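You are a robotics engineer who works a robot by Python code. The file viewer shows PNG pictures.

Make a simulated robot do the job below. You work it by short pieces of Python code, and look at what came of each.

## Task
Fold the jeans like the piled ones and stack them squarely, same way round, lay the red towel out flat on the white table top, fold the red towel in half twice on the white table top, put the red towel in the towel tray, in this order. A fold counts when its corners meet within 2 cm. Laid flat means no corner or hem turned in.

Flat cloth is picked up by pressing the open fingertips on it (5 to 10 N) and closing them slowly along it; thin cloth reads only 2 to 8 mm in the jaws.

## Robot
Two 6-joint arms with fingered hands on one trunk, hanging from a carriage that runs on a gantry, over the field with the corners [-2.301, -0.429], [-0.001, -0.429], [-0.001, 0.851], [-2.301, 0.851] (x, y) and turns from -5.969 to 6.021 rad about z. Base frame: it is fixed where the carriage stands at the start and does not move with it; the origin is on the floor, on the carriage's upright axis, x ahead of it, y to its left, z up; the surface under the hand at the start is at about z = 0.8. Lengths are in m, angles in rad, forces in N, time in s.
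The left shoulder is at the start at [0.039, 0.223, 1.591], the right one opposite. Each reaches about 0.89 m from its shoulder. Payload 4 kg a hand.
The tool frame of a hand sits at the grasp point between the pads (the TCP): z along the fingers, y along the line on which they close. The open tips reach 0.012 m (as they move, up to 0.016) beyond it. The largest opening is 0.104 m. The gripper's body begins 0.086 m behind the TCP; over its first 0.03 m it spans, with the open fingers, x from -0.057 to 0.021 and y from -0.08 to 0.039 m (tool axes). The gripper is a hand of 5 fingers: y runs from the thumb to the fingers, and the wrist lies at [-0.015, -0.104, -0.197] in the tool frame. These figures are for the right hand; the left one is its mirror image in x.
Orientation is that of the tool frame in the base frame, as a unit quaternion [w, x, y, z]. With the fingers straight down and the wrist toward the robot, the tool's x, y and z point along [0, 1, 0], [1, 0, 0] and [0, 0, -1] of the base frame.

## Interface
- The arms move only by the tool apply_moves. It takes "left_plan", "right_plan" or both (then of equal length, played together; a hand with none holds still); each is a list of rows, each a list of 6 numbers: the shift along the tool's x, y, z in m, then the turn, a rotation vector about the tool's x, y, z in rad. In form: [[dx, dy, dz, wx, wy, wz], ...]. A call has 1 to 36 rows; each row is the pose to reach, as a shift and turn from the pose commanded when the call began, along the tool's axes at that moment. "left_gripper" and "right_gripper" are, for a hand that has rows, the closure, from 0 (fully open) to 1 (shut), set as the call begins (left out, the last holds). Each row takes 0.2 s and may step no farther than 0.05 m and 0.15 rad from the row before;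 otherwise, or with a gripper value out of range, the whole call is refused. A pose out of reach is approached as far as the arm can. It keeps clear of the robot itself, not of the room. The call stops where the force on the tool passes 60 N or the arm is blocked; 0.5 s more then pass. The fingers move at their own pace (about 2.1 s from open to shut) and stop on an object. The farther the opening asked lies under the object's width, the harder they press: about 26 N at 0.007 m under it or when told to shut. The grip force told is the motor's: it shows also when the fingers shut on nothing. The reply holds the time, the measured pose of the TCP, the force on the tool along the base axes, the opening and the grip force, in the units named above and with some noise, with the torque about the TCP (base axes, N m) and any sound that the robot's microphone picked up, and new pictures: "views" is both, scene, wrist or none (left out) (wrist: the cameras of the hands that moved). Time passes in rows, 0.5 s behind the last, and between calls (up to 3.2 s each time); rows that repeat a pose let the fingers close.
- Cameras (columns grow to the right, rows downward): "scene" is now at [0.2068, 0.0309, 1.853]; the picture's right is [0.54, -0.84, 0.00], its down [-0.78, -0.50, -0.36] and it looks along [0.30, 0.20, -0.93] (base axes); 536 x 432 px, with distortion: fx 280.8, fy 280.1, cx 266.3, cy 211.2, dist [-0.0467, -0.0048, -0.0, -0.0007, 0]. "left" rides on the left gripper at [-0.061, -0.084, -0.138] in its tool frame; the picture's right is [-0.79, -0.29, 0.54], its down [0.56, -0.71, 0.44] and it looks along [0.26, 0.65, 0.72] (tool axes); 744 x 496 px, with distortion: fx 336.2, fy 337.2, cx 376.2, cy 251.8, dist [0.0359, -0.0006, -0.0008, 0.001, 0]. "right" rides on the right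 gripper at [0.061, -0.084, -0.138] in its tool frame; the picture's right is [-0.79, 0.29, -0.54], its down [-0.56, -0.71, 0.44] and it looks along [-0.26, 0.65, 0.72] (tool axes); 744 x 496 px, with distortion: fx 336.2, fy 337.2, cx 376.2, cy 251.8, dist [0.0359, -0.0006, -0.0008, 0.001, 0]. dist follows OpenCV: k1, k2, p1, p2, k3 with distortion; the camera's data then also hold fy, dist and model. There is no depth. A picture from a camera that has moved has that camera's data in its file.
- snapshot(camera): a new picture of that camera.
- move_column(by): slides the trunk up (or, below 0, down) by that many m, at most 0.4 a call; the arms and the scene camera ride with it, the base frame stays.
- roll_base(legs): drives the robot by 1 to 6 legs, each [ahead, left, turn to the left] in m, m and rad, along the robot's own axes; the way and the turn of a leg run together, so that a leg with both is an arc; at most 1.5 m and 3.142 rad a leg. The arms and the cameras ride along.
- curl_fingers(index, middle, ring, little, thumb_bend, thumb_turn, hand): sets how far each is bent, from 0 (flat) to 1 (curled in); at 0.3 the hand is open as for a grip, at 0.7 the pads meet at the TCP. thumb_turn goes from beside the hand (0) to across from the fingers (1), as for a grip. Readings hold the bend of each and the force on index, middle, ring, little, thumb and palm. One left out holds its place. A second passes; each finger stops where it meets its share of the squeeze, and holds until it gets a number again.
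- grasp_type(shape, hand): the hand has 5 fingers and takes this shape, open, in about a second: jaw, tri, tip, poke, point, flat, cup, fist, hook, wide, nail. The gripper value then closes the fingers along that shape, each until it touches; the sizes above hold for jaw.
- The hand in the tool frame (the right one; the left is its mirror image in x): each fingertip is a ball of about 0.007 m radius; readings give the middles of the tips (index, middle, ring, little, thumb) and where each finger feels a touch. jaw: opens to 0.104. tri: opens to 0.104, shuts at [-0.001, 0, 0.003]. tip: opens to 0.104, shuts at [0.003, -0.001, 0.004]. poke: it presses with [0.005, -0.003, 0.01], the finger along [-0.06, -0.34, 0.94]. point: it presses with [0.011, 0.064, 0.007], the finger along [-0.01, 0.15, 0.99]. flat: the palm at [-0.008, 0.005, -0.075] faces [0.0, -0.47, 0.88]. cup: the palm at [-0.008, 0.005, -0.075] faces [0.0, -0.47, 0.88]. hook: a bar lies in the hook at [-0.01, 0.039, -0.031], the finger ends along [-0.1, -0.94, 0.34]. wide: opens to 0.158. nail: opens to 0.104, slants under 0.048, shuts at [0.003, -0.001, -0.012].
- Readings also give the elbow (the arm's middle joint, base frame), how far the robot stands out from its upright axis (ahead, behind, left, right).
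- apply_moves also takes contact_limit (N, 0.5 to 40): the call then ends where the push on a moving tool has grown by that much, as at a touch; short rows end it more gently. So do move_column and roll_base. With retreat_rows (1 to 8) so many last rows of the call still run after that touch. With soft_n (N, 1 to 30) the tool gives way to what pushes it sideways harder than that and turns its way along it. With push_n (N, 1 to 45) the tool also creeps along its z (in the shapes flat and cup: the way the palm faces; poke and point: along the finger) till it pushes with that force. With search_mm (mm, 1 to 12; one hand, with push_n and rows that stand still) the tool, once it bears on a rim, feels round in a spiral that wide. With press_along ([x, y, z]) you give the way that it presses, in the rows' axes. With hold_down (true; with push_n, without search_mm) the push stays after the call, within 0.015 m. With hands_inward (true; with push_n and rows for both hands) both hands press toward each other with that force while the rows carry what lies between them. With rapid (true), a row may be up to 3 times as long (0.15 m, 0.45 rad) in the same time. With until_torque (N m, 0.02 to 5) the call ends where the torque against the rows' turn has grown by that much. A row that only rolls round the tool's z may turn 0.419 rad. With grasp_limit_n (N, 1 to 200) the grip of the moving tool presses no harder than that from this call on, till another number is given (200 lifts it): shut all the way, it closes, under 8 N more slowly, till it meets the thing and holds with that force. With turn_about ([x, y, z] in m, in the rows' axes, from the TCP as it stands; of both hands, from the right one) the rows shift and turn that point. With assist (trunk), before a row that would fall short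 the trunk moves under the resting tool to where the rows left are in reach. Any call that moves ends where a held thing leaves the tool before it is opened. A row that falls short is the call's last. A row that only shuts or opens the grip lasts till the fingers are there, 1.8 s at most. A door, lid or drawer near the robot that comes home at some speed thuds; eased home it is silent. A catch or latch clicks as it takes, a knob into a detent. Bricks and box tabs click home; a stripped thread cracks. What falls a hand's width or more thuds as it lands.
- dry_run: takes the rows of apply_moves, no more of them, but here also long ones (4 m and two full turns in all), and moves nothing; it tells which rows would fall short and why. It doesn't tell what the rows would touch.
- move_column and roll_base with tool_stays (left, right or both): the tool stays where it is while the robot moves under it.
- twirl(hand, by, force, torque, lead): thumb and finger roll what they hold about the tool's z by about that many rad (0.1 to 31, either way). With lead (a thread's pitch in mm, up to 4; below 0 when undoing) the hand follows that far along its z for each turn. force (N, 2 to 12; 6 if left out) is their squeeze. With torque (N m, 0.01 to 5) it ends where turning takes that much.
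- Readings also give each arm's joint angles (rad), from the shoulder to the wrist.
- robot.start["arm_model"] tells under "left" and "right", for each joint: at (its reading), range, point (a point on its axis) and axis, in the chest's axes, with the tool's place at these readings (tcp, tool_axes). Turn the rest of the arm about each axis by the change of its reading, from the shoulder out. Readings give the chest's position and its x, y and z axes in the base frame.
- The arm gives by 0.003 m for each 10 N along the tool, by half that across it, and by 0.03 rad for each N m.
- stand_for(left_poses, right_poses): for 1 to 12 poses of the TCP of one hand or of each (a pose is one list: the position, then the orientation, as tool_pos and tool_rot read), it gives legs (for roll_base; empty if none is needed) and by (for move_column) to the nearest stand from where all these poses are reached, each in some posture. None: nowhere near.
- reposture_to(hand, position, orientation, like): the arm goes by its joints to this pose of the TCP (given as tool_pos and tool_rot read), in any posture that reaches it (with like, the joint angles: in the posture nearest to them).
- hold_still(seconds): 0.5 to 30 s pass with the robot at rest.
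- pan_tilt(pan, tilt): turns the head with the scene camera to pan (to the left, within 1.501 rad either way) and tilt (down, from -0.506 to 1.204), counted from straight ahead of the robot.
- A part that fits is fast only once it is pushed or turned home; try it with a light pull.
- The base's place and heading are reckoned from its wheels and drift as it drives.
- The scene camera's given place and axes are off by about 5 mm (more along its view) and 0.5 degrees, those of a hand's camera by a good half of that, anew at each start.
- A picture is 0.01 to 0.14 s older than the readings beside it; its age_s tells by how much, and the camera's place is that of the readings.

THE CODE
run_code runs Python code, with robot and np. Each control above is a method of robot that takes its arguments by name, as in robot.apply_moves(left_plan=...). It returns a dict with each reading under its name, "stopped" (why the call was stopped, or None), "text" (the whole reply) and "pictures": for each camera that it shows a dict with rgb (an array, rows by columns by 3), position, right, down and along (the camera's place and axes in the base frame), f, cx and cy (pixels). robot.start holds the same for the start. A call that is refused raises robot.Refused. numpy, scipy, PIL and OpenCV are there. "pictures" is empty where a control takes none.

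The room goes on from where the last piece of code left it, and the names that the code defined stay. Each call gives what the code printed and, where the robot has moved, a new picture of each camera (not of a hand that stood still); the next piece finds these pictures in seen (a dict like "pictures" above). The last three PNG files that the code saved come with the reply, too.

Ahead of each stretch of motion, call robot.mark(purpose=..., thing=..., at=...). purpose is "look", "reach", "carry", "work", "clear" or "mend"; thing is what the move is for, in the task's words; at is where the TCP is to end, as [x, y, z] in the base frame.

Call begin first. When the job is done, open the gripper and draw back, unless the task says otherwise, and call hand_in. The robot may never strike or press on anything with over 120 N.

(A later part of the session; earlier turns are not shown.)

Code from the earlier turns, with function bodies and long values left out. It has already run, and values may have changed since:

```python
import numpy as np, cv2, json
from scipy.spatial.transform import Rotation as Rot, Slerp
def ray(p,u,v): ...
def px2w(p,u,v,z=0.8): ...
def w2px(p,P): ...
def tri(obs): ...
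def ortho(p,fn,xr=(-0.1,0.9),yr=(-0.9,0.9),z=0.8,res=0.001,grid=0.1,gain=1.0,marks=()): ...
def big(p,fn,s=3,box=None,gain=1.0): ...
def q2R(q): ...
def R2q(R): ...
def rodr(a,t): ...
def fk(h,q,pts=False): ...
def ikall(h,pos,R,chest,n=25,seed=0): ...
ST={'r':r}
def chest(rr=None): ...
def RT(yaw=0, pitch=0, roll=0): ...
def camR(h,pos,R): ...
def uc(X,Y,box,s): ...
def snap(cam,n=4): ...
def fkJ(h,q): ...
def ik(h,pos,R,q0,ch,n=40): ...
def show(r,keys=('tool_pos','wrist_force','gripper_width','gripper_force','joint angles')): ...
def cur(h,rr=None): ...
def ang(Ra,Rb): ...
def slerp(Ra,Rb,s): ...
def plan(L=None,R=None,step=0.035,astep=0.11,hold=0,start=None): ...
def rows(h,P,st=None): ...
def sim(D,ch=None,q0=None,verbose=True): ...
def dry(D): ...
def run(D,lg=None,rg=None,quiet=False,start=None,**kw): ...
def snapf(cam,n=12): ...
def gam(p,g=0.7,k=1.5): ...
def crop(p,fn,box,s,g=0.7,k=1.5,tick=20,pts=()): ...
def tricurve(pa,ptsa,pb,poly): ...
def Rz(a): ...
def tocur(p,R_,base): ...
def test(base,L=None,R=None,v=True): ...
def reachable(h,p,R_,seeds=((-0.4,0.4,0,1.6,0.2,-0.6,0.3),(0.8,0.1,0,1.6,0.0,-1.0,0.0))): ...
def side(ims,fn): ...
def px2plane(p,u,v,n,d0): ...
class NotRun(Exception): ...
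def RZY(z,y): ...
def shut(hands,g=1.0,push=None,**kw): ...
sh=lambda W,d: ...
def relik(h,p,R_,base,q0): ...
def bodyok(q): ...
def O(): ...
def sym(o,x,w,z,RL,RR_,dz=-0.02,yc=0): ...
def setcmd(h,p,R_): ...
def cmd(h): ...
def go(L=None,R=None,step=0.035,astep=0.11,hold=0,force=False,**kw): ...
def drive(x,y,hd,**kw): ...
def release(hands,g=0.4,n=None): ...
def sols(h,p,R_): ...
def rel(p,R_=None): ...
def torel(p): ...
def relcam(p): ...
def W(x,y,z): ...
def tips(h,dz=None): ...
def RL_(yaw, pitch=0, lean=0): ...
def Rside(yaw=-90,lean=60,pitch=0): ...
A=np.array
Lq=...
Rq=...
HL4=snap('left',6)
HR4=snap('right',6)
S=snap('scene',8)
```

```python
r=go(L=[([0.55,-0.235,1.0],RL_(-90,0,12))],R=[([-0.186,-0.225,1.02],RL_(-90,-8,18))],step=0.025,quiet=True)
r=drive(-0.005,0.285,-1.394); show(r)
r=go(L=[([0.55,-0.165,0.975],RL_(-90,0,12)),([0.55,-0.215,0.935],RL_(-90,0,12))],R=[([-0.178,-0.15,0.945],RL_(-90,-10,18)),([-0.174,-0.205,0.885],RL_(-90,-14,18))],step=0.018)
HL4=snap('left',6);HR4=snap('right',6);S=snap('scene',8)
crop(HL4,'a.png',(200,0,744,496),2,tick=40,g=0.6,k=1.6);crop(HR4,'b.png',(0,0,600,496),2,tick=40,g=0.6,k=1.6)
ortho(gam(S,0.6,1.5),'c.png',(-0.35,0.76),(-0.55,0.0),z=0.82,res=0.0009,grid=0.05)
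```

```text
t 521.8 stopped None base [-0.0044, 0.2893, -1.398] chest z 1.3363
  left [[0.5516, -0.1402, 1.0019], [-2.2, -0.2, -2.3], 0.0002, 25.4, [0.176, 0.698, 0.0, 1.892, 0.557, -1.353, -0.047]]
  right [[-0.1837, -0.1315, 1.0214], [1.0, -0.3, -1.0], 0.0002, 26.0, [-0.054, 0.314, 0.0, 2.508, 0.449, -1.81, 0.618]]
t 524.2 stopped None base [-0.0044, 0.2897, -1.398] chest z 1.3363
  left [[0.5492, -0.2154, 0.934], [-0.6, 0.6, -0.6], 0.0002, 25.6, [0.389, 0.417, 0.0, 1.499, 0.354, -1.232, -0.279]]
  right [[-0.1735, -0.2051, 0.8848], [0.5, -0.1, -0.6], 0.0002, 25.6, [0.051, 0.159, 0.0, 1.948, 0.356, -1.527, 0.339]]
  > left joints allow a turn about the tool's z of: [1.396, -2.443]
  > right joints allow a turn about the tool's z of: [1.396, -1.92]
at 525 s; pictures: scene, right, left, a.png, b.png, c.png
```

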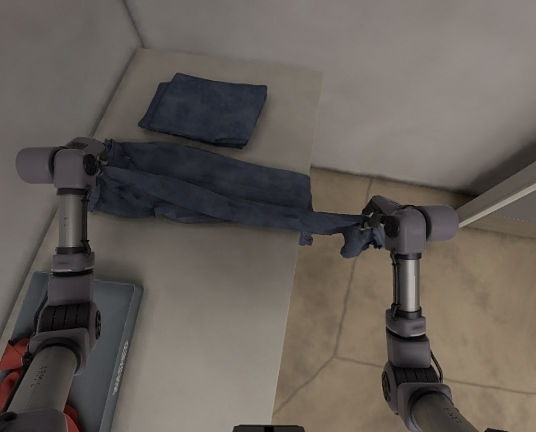

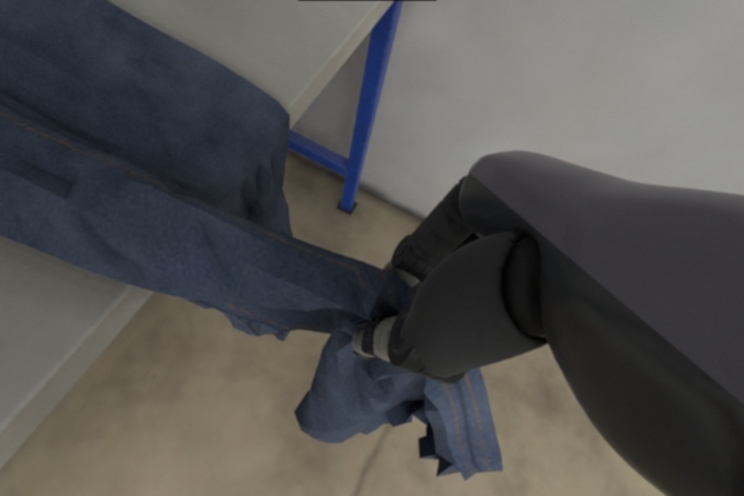

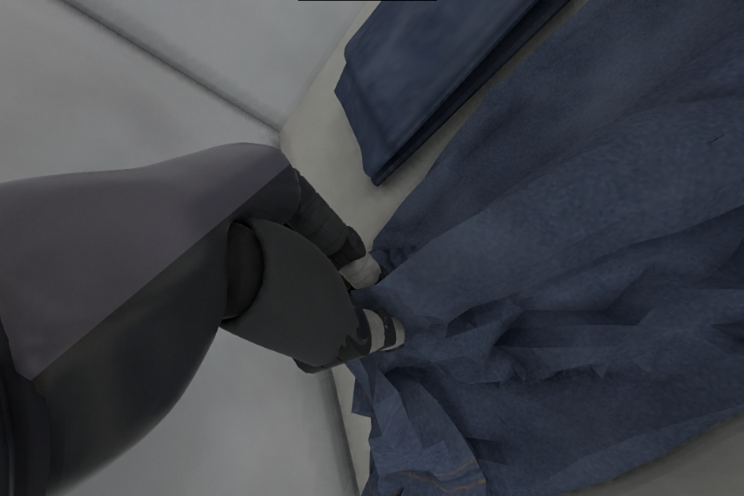

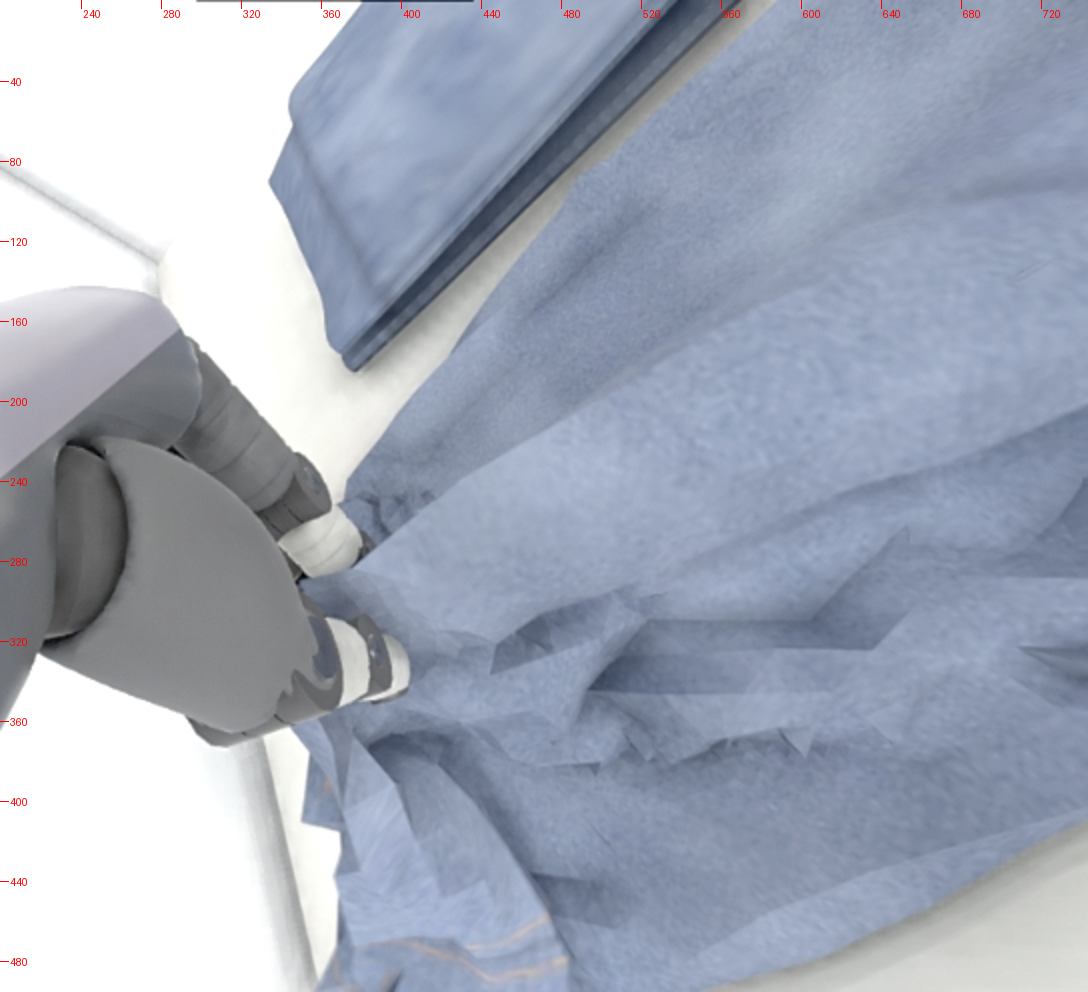

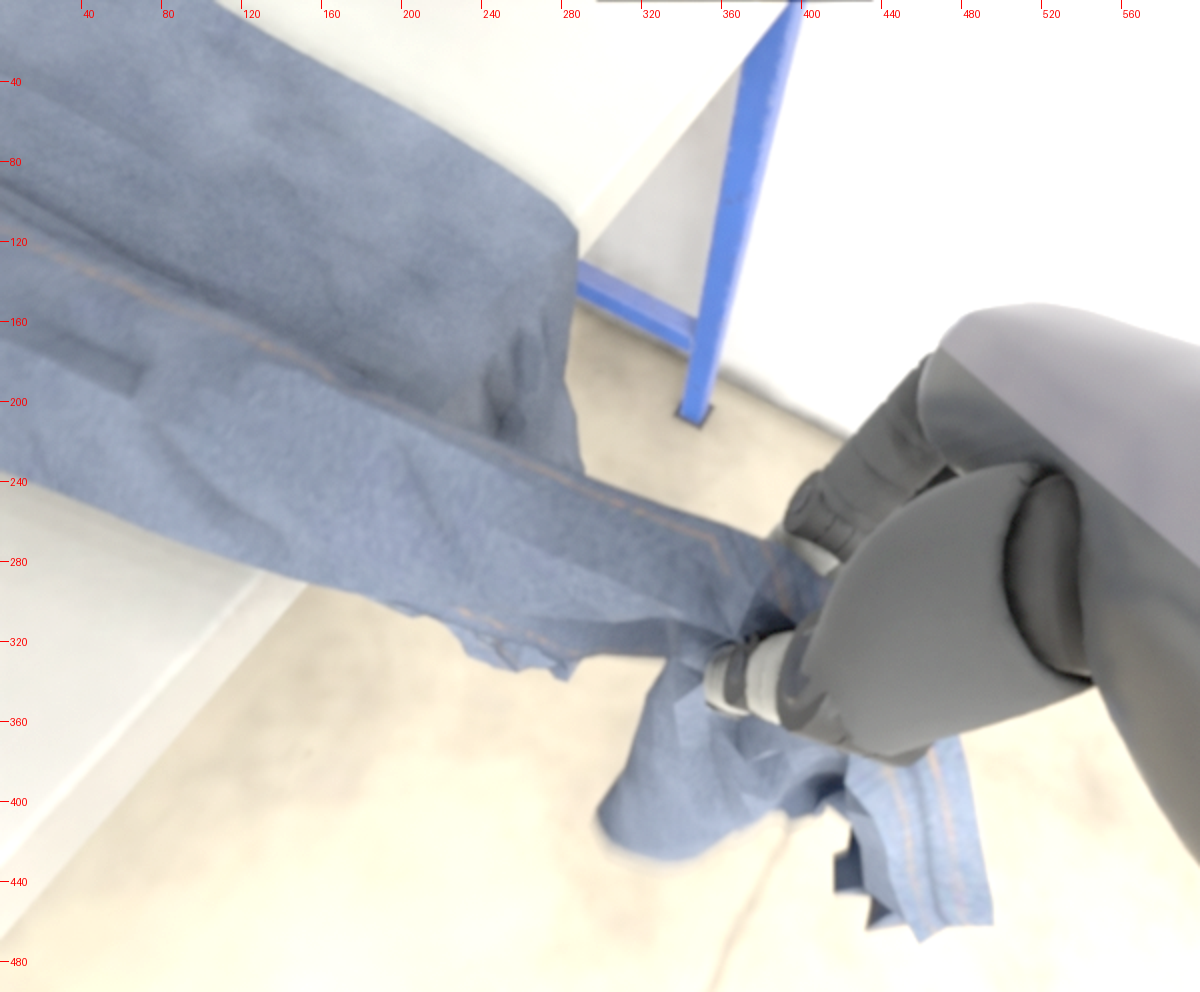

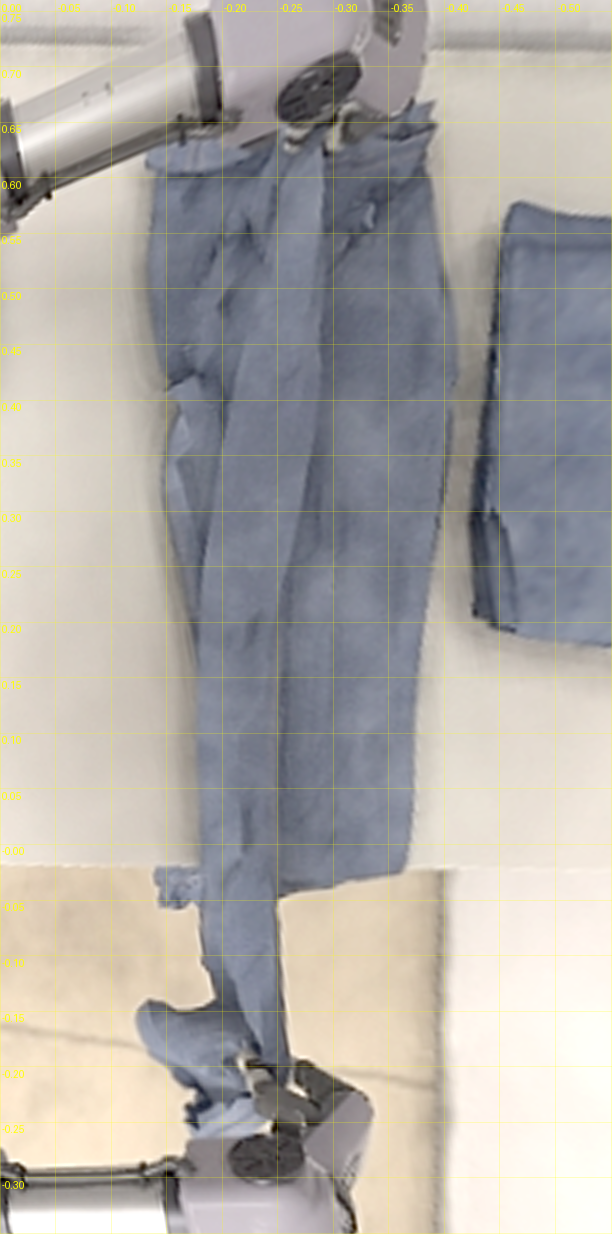

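```python
robot.mark(purpose='work',thing='jeans: fold left leg onto right leg',at=[0.55,-0.372,0.85])
r=go(L=[([0.55,-0.25,0.90],RL_(-90,0,14))],R=[([-0.168,-0.235,0.835],RL_(-90,-14,20))],step=0.015,quiet=True)
r=drive(-0.005,0.19,-1.394)
r=go(L=[([0.55,-0.372,0.85],RL_(-90,-10,18))],R=[([-0.165,-0.345,0.80],RL_(-90,-16,25))],step=0.015)
HL4=snap('left',6);HR4=snap('right',6);S=snap('scene',8)
crop(HL4,'a.png',(200,0,744,496),2,tick=40,g=0.6,k=1.6);crop(HR4,'b.png',(0,0,600,496),2,tick=40,g=0.6,k=1.6)
ortho(gam(S,0.6,1.5),'c.png',(-0.35,0.76),(-0.55,0.0),z=0.82,res=0.0009,grid=0.05)
```

```text
t 529.1 stopped None base [-0.0033, 0.1832, -1.393] chest z 1.3355
  left [[0.5487, -0.3704, 0.8478], [-0.1, -0.1, -1.1], 0.0002, 26.1, [0.695, 0.209, 0.0, 0.799, 0.009, -0.97, -0.354]]
  right [[-0.1648, -0.3457, 0.7999], [0.1, 0.0, -0.9], 0.0002, 25.6, [0.147, 0.178, 0.0, 1.548, 0.525, -1.257, 0.222]]
  > left joints allow a turn about the tool's z of: [0.349, -1.222]
  > right joints allow a turn about the tool's z of: [2.269, -1.396]
at 530 s; pictures: scene, right, left, a.png, b.png, c.png
```

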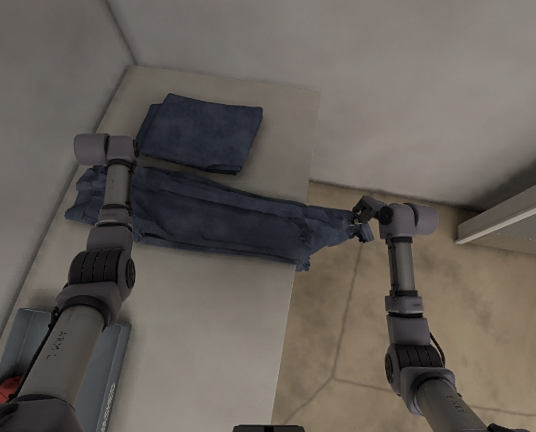

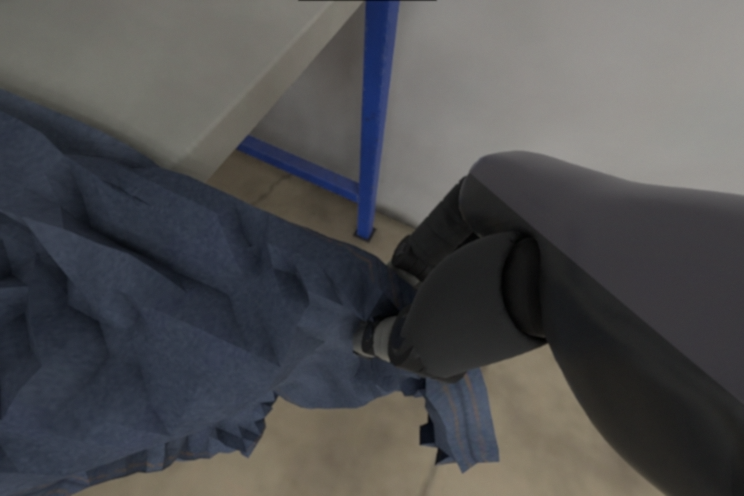

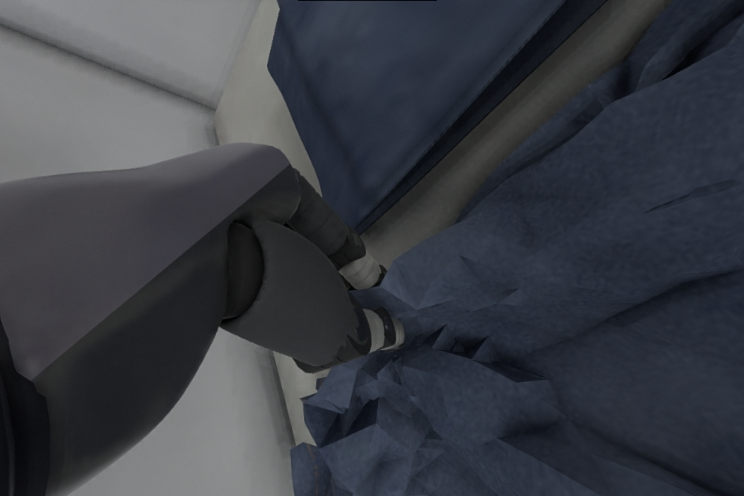

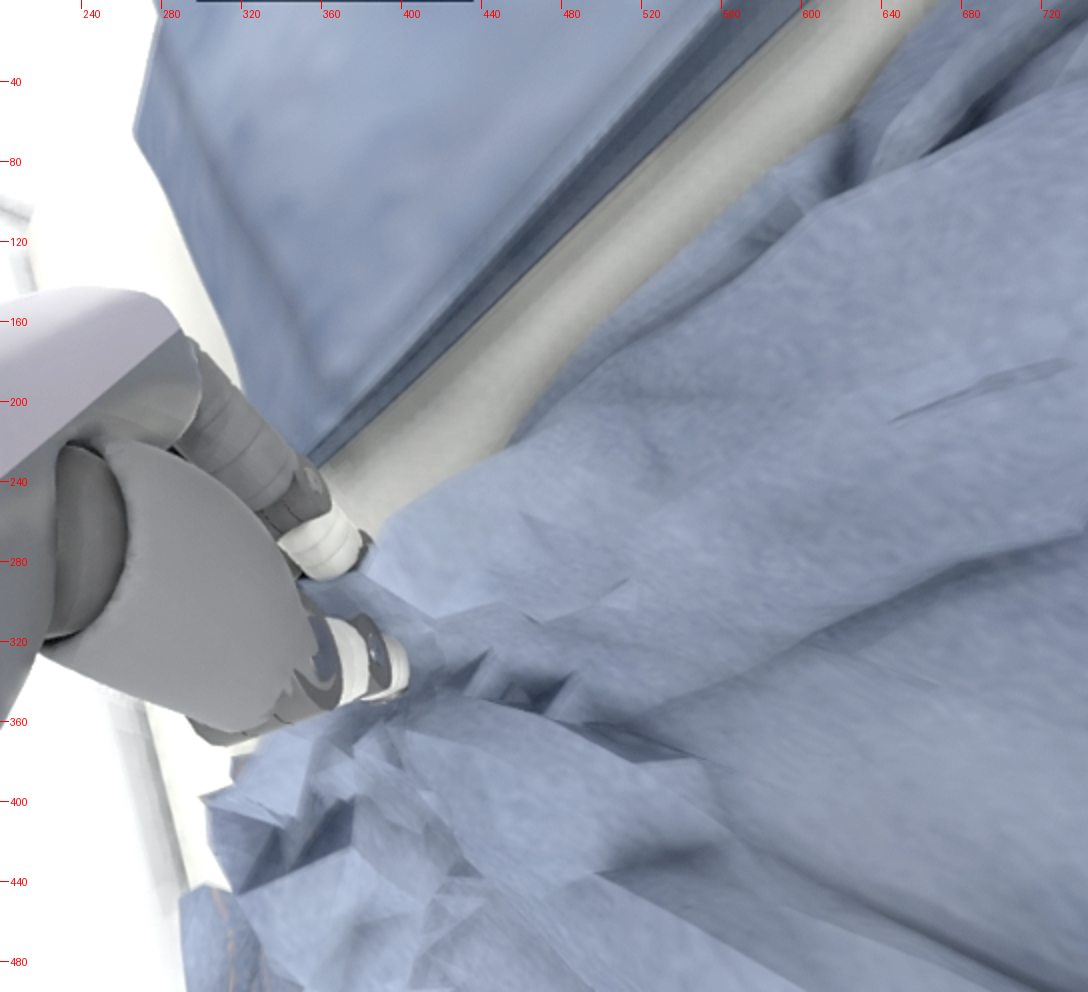

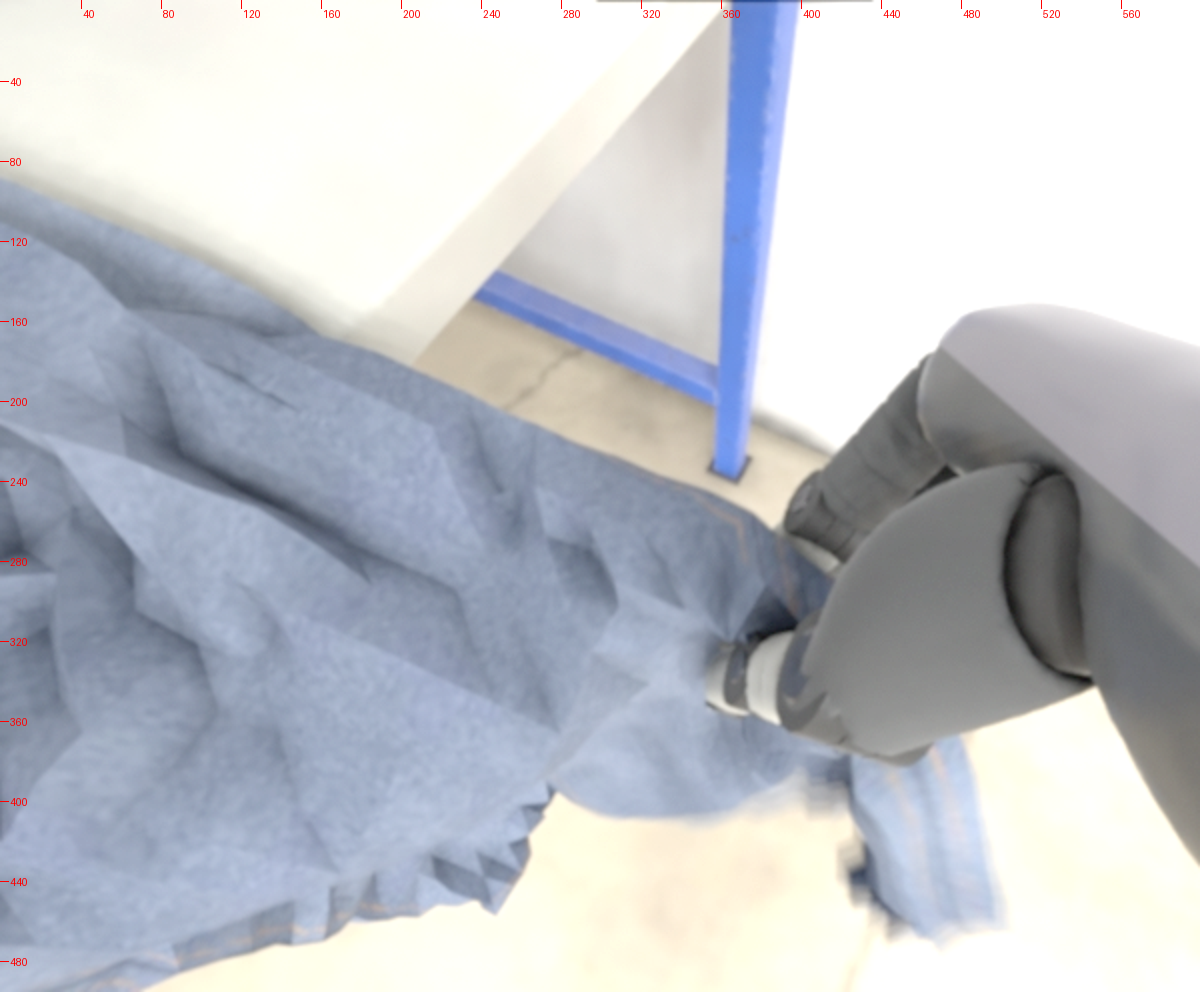

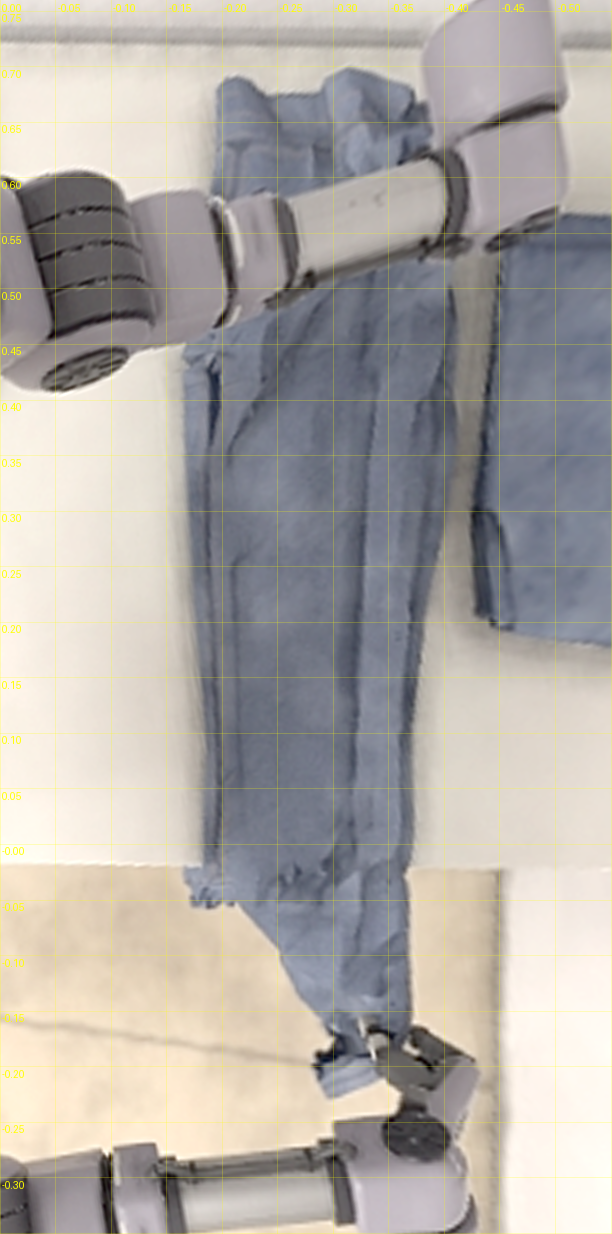

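```python
r=go(L=[([0.55,-0.378,0.84],RL_(-90,-10,18))],R=[([-0.125,-0.35,0.70],RL_(-90,-10,42))],step=0.02,quiet=True)
robot.mark(purpose='clear',thing='jeans',at=[0.50,-0.33,1.0])
r=release(['left','right'],0.4)
r=go(L=[([0.545,-0.375,0.90],RL_(-90,-4,15)),([0.45,-0.26,1.02],RL_(-90,4,10))],R=[([-0.18,-0.345,0.75],RL_(-90,-8,42)),([-0.26,-0.25,0.80],RL_(-85,0,35))],step=0.03)
HL4=snap('left',6);HR4=snap('right',6);S=snap('scene',12)
crop(HL4,'a.png',(200,0,744,496),2,tick=40,g=0.6,k=1.6);crop(HR4,'b.png',(0,0,600,496),2,tick=40,g=0.6,k=1.6)
ortho(gam(S,0.6,1.5),'c.png',(-0.2,0.76),(-0.55,0.0),z=0.82,res=0.0008,grid=0.05)
```

```text
t 536.6 stopped None base [-0.0032, 0.1832, -1.393] chest z 1.3355
  left [[0.4483, -0.2609, 1.0194], [0.2, 0.1, -0.3], 0.0612, 0.0, [0.23, 0.372, 0.0, 2.059, 0.311, -1.545, -0.084]]
  right [[-0.2583, -0.2491, 0.8008], [0.0, 0.9, -0.4], 0.0633, 0.0, [-0.387, 0.593, 0.0, 1.826, 1.077, -0.607, 0.133]]
  > left joints allow a turn about the tool's z of: [1.222, -2.094]
  > right joints allow a turn about the tool's z of: [2.094, -2.269]
at 537 s; pictures: scene, right, left, a.png, b.png, c.png
```

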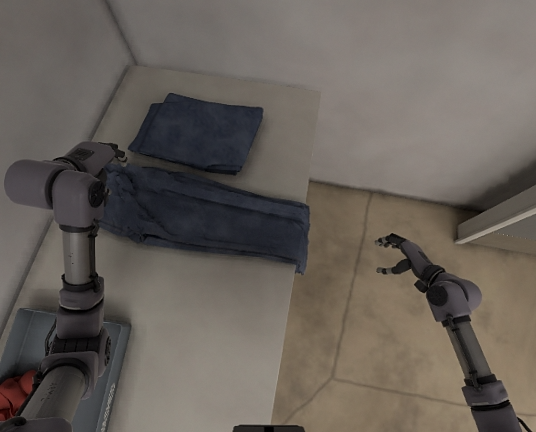

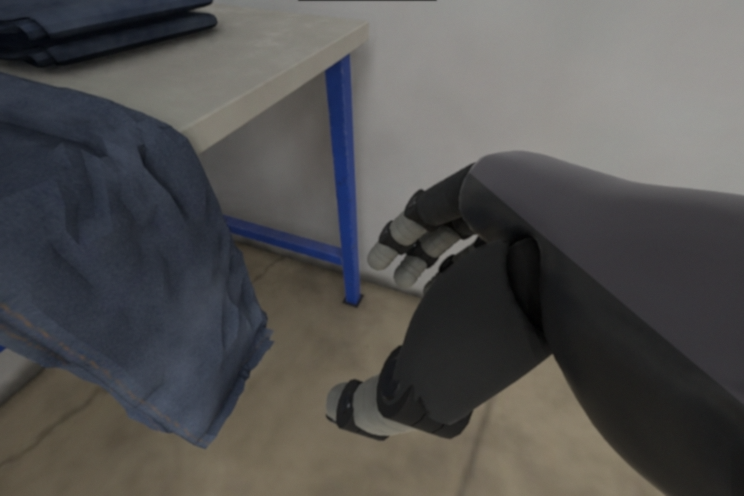

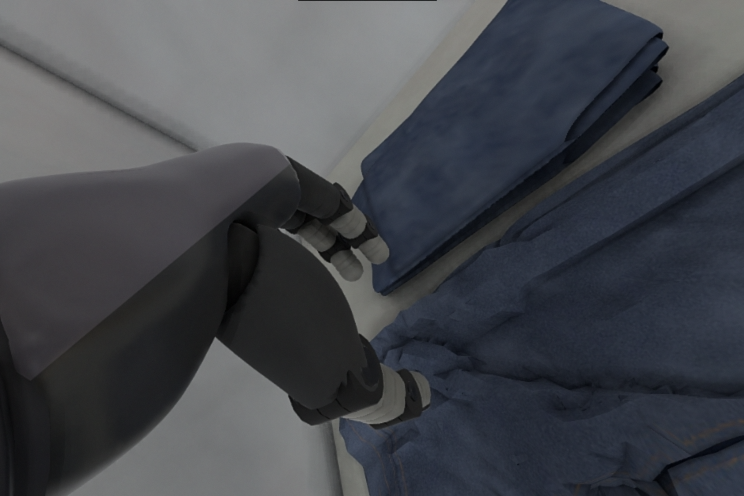

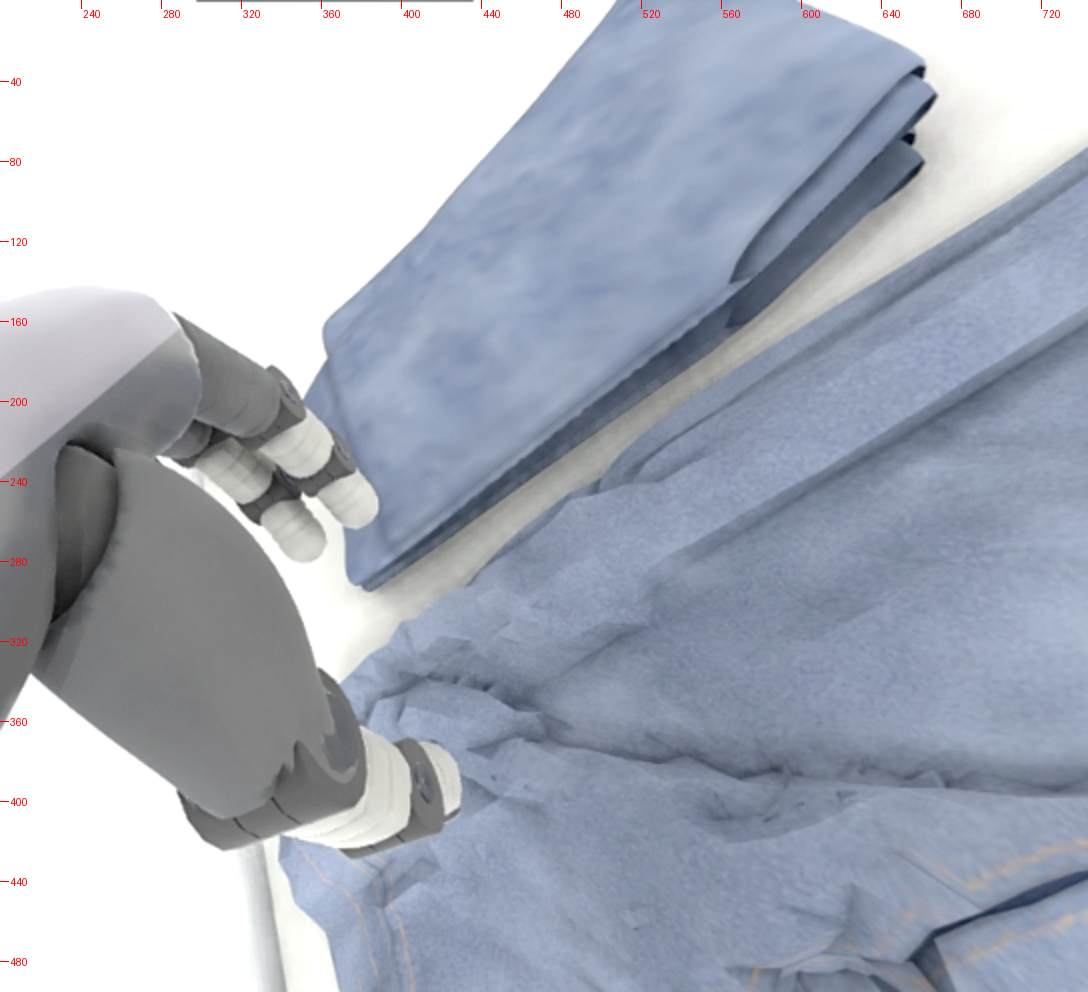

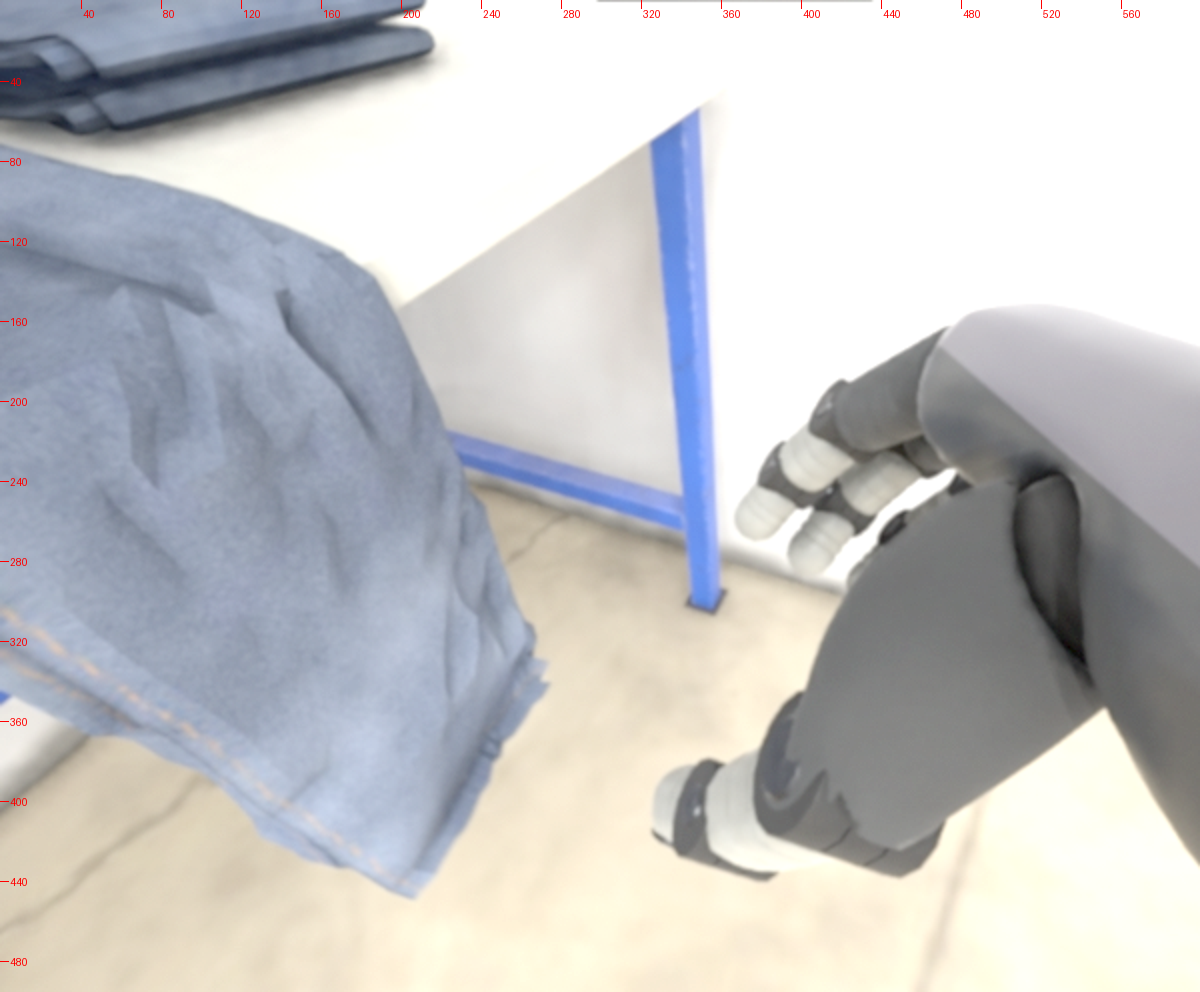

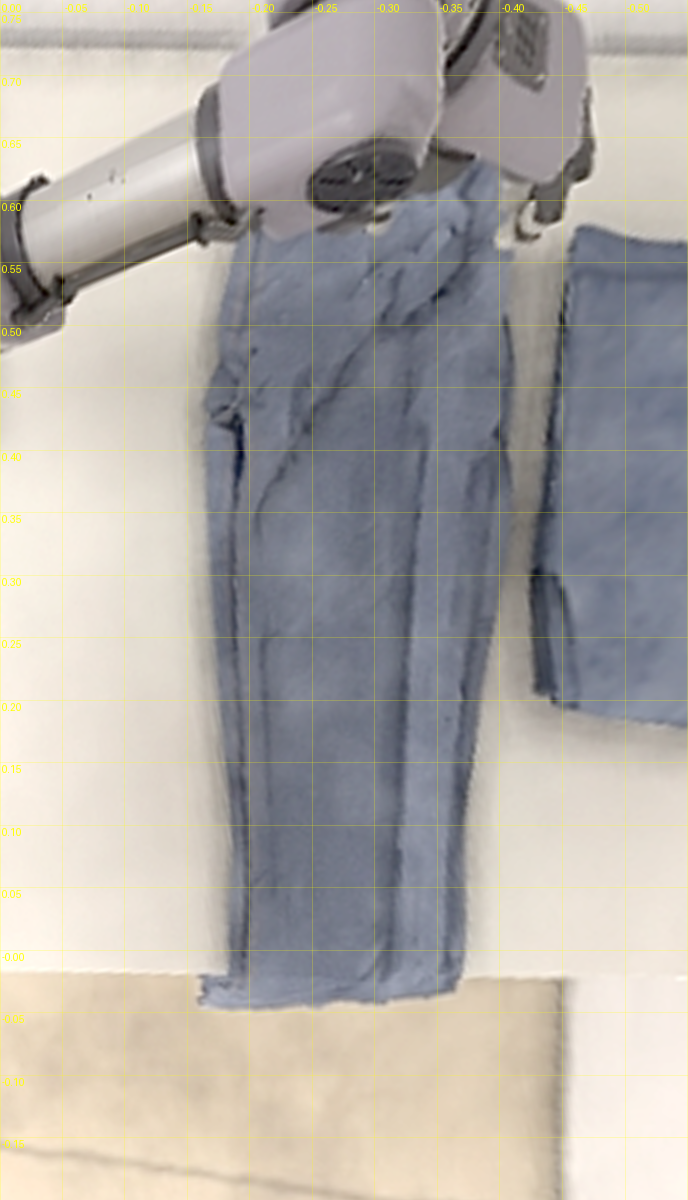

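```python
HLp=snap('left',30);HRp=snap('right',30)
crop(HLp,'a.png',(530,10,690,180),7,tick=10,g=0.55,k=2.0)
crop(HLp,'b.png',(360,130,590,305),5.5,tick=10,g=0.55,k=2.0)
crop(HRp,'c.png',(0,0,230,80),6,tick=10,g=0.55,k=2.2)
```

```text
at 537 s; pictures: a.png, b.png, c.png
```

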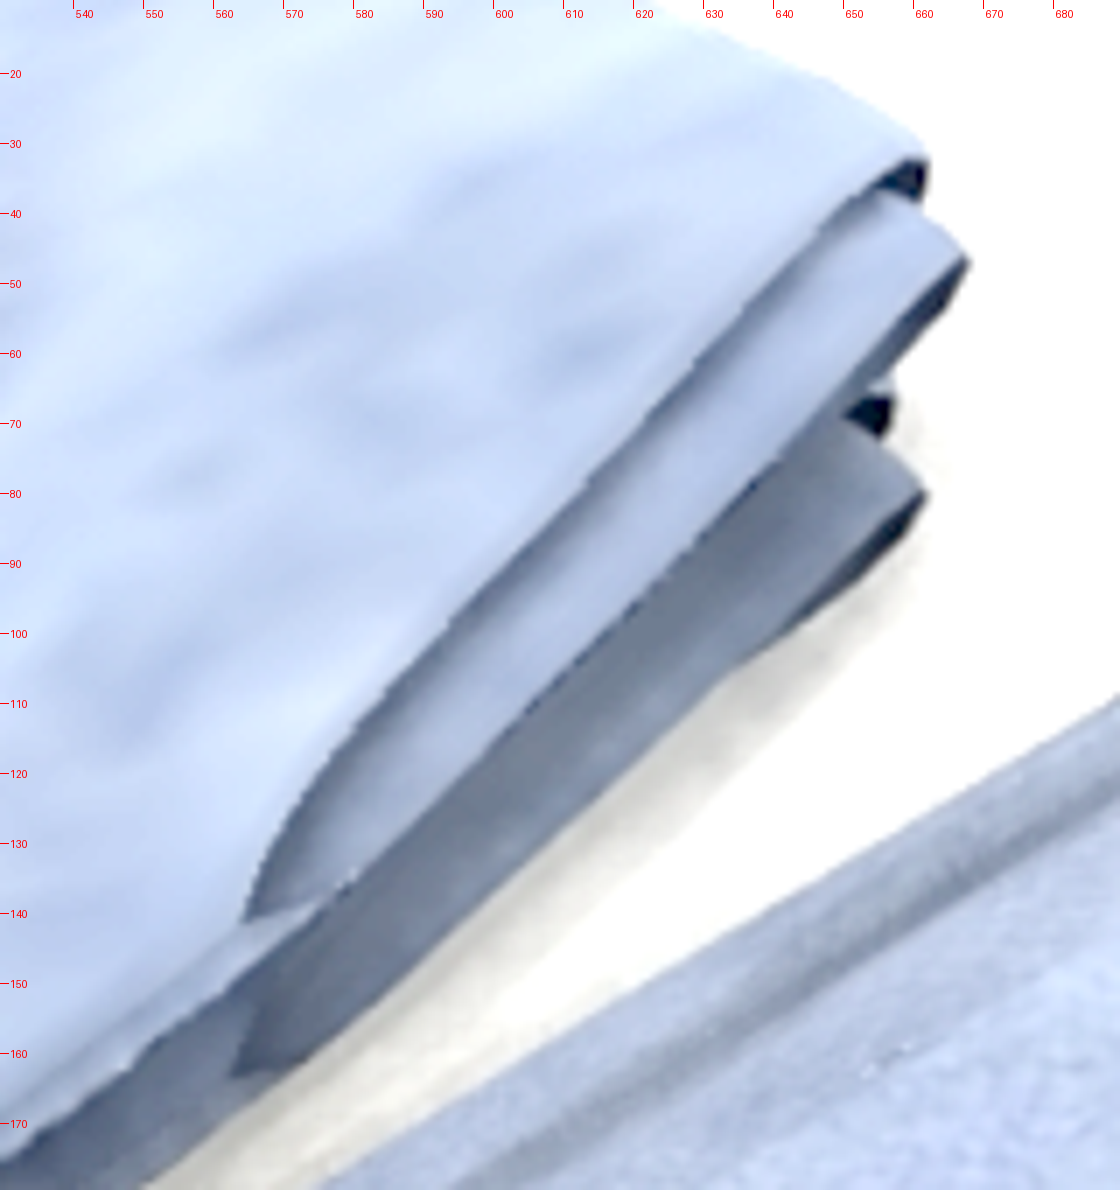

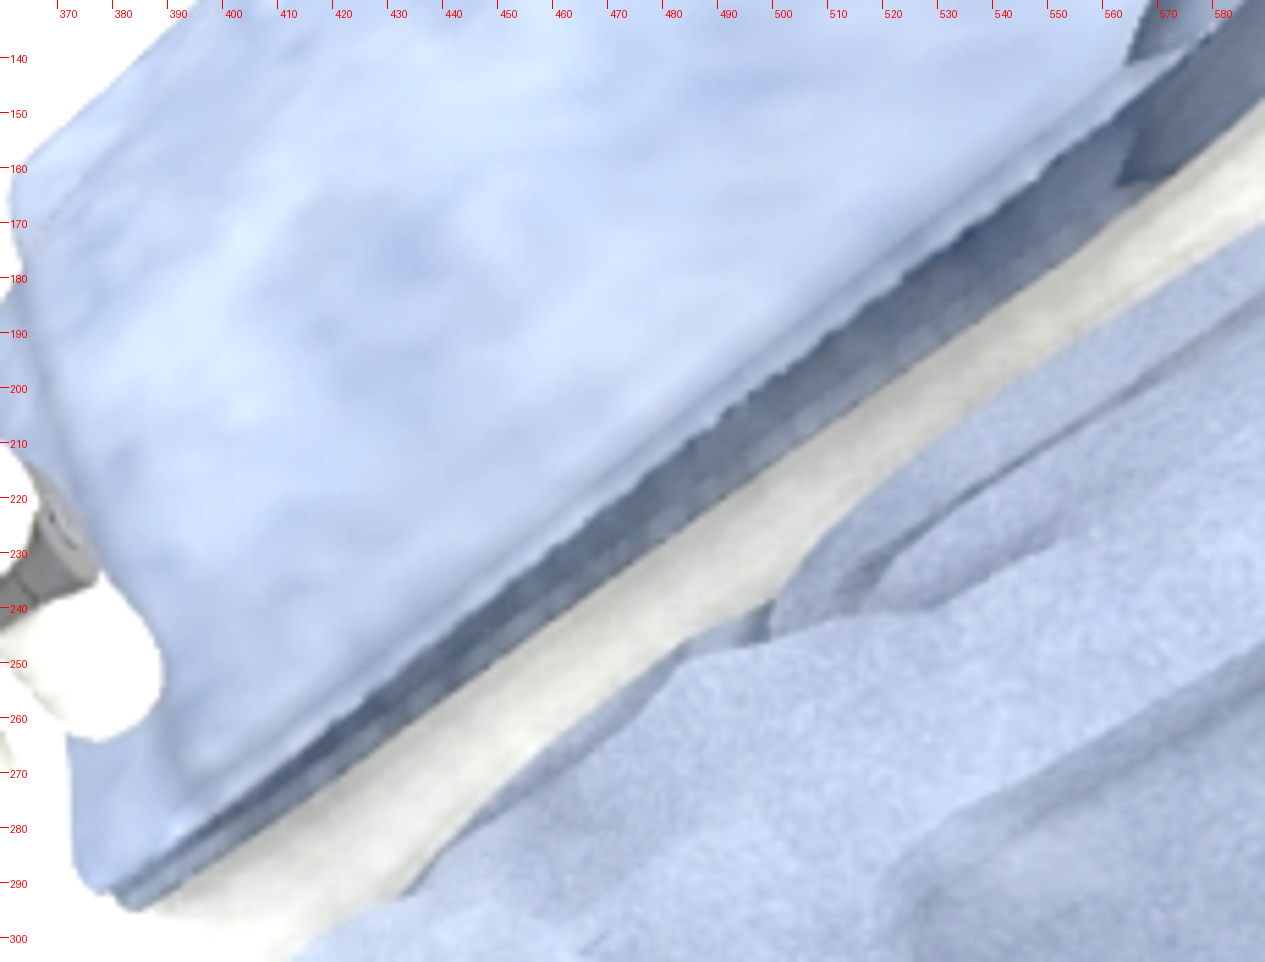

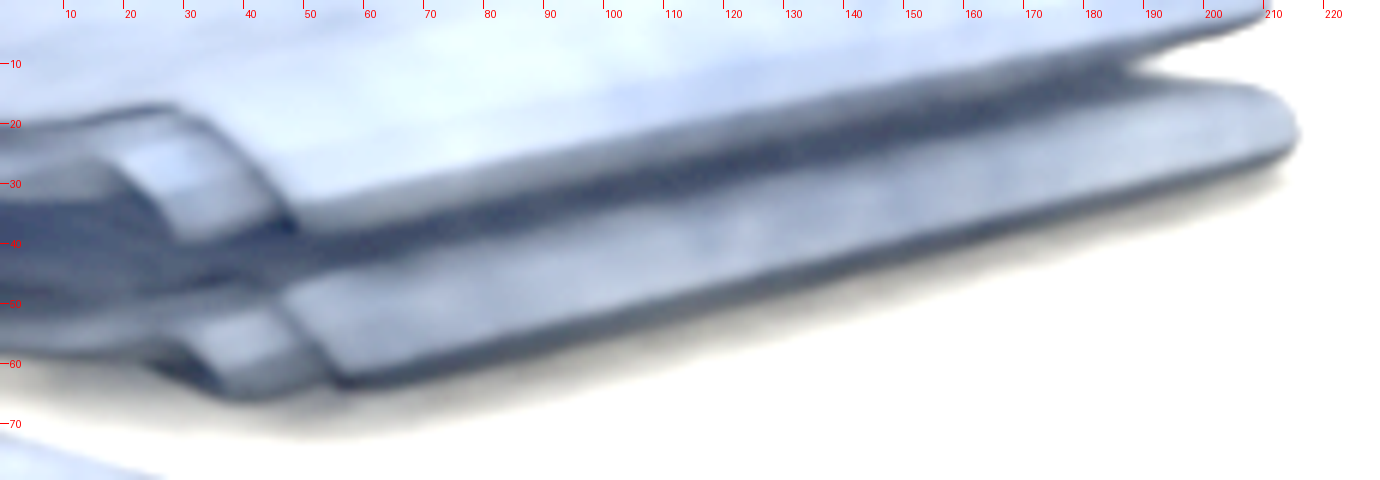

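```python
def RS(h,t=0,s=0,f=0):
    # side pinch: fingers inward, thumb near; t tilt down, s supination (index toward +X), f yaw of the fingers toward +X
    sg=1 if h=='left' else -1
    z=np.array([0,-sg,0.]); y=np.array([1.,0,0]); x=np.cross(y,z); R_=np.stack([x,y,z],1)
    R_=Rot.from_euler('x',sg*t,degrees=True).as_matrix()@R_
    R_=Rot.from_euler('y',s,degrees=True).as_matrix()@R_
    return Rot.from_euler('z',sg*f,degrees=True).as_matrix()@R_
print(RS('left',30).round(2),RS('right',30,0,20).round(2))
robot.mark(purpose='reach',thing='jeans: both hems',at=[-0.05,-0.2,0.56])
r=drive(-0.56,-0.27,0.0); show(r)
r=go(L=[([-0.12,0.05,0.95],RT(-20,15)),([-0.17,0.0,0.76],RS('left',45,-10,25))],R=[([-0.18,-0.57,0.78],RS('right',45,-15,25)),([-0.17,-0.54,0.76],RS('right',45,-10,25))],lg=0.0,rg=0.0,step=0.04,quiet=True)
r=robot.move_column(by=-0.17); ST['r']=r; show(r)
HL4=snap('left',10);HR4=snap('right',10);S=snap('scene',12)
crop(HL4,'a.png',(200,0,744,496),2,tick=40,g=0.6,k=1.6);crop(HR4,'b.png',(0,0,544,496),2,tick=40,g=0.6,k=1.6);crop(S,'c.png',(180,0,380,260),4.5,tick=20,g=0.6,k=1.5)
```

```text
[[ 0.    1.    0.  ]
 [ 0.5   0.   -0.87]
 [-0.87  0.   -0.5 ]] [[ 0.17  0.94  0.3 ]
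 [ 0.47 -0.34  0.81]
 [ 0.87  0.   -0.5 ]]
t 541.4 stopped None base [-0.5548, -0.2639, 0.006] chest z 1.3356
  left [[-0.0359, 0.1071, 1.0213], [-1.5, 0.1, 0.9], 0.0612, 0.1, [0.23, 0.374, 0.0, 2.059, 0.311, -1.543, -0.082]]
  right [[-0.1647, -0.5892, 0.8017], [1.5, -0.2, 0.3], 0.0633, 0.0, [-0.387, 0.593, 0.0, 1.824, 1.077, -0.609, 0.133]]
  > cut short: leg 1
t 541.4 stopped None base [-0.5548, -0.2639, 0.006] chest z 1.3356
  left [[-0.0359, 0.1071, 1.0213], [-1.5, 0.1, 0.9], 0.0612, 0.1, [0.23, 0.374, 0.0, 2.059, 0.311, -1.543, -0.082]]
  right [[-0.1647, -0.5892, 0.8017], [1.5, -0.2, 0.3], 0.0633, 0.0, [-0.387, 0.593, 0.0, 1.824, 1.077, -0.609, 0.133]]
  > cut short: leg 1
t 547.0 stopped None base [-0.5549, -0.2642, 0.008] chest z 1.1669
  left [[-0.1715, 0.0015, 0.5913], [0.1, -0.1, 0.3], 0.1041, 0.1, [-0.429, 0.236, 0.0, 1.747, 0.929, -0.304, 0.106]]
  right [[-0.1682, -0.541, 0.592], [-0.1, -0.5, 0.0], 0.0981, 0.0, [-0.447, 0.284, 0.0, 1.74, 0.974, -0.262, 0.113]]
at 547 s; pictures: scene, right, left, a.png, b.png, c.png
```

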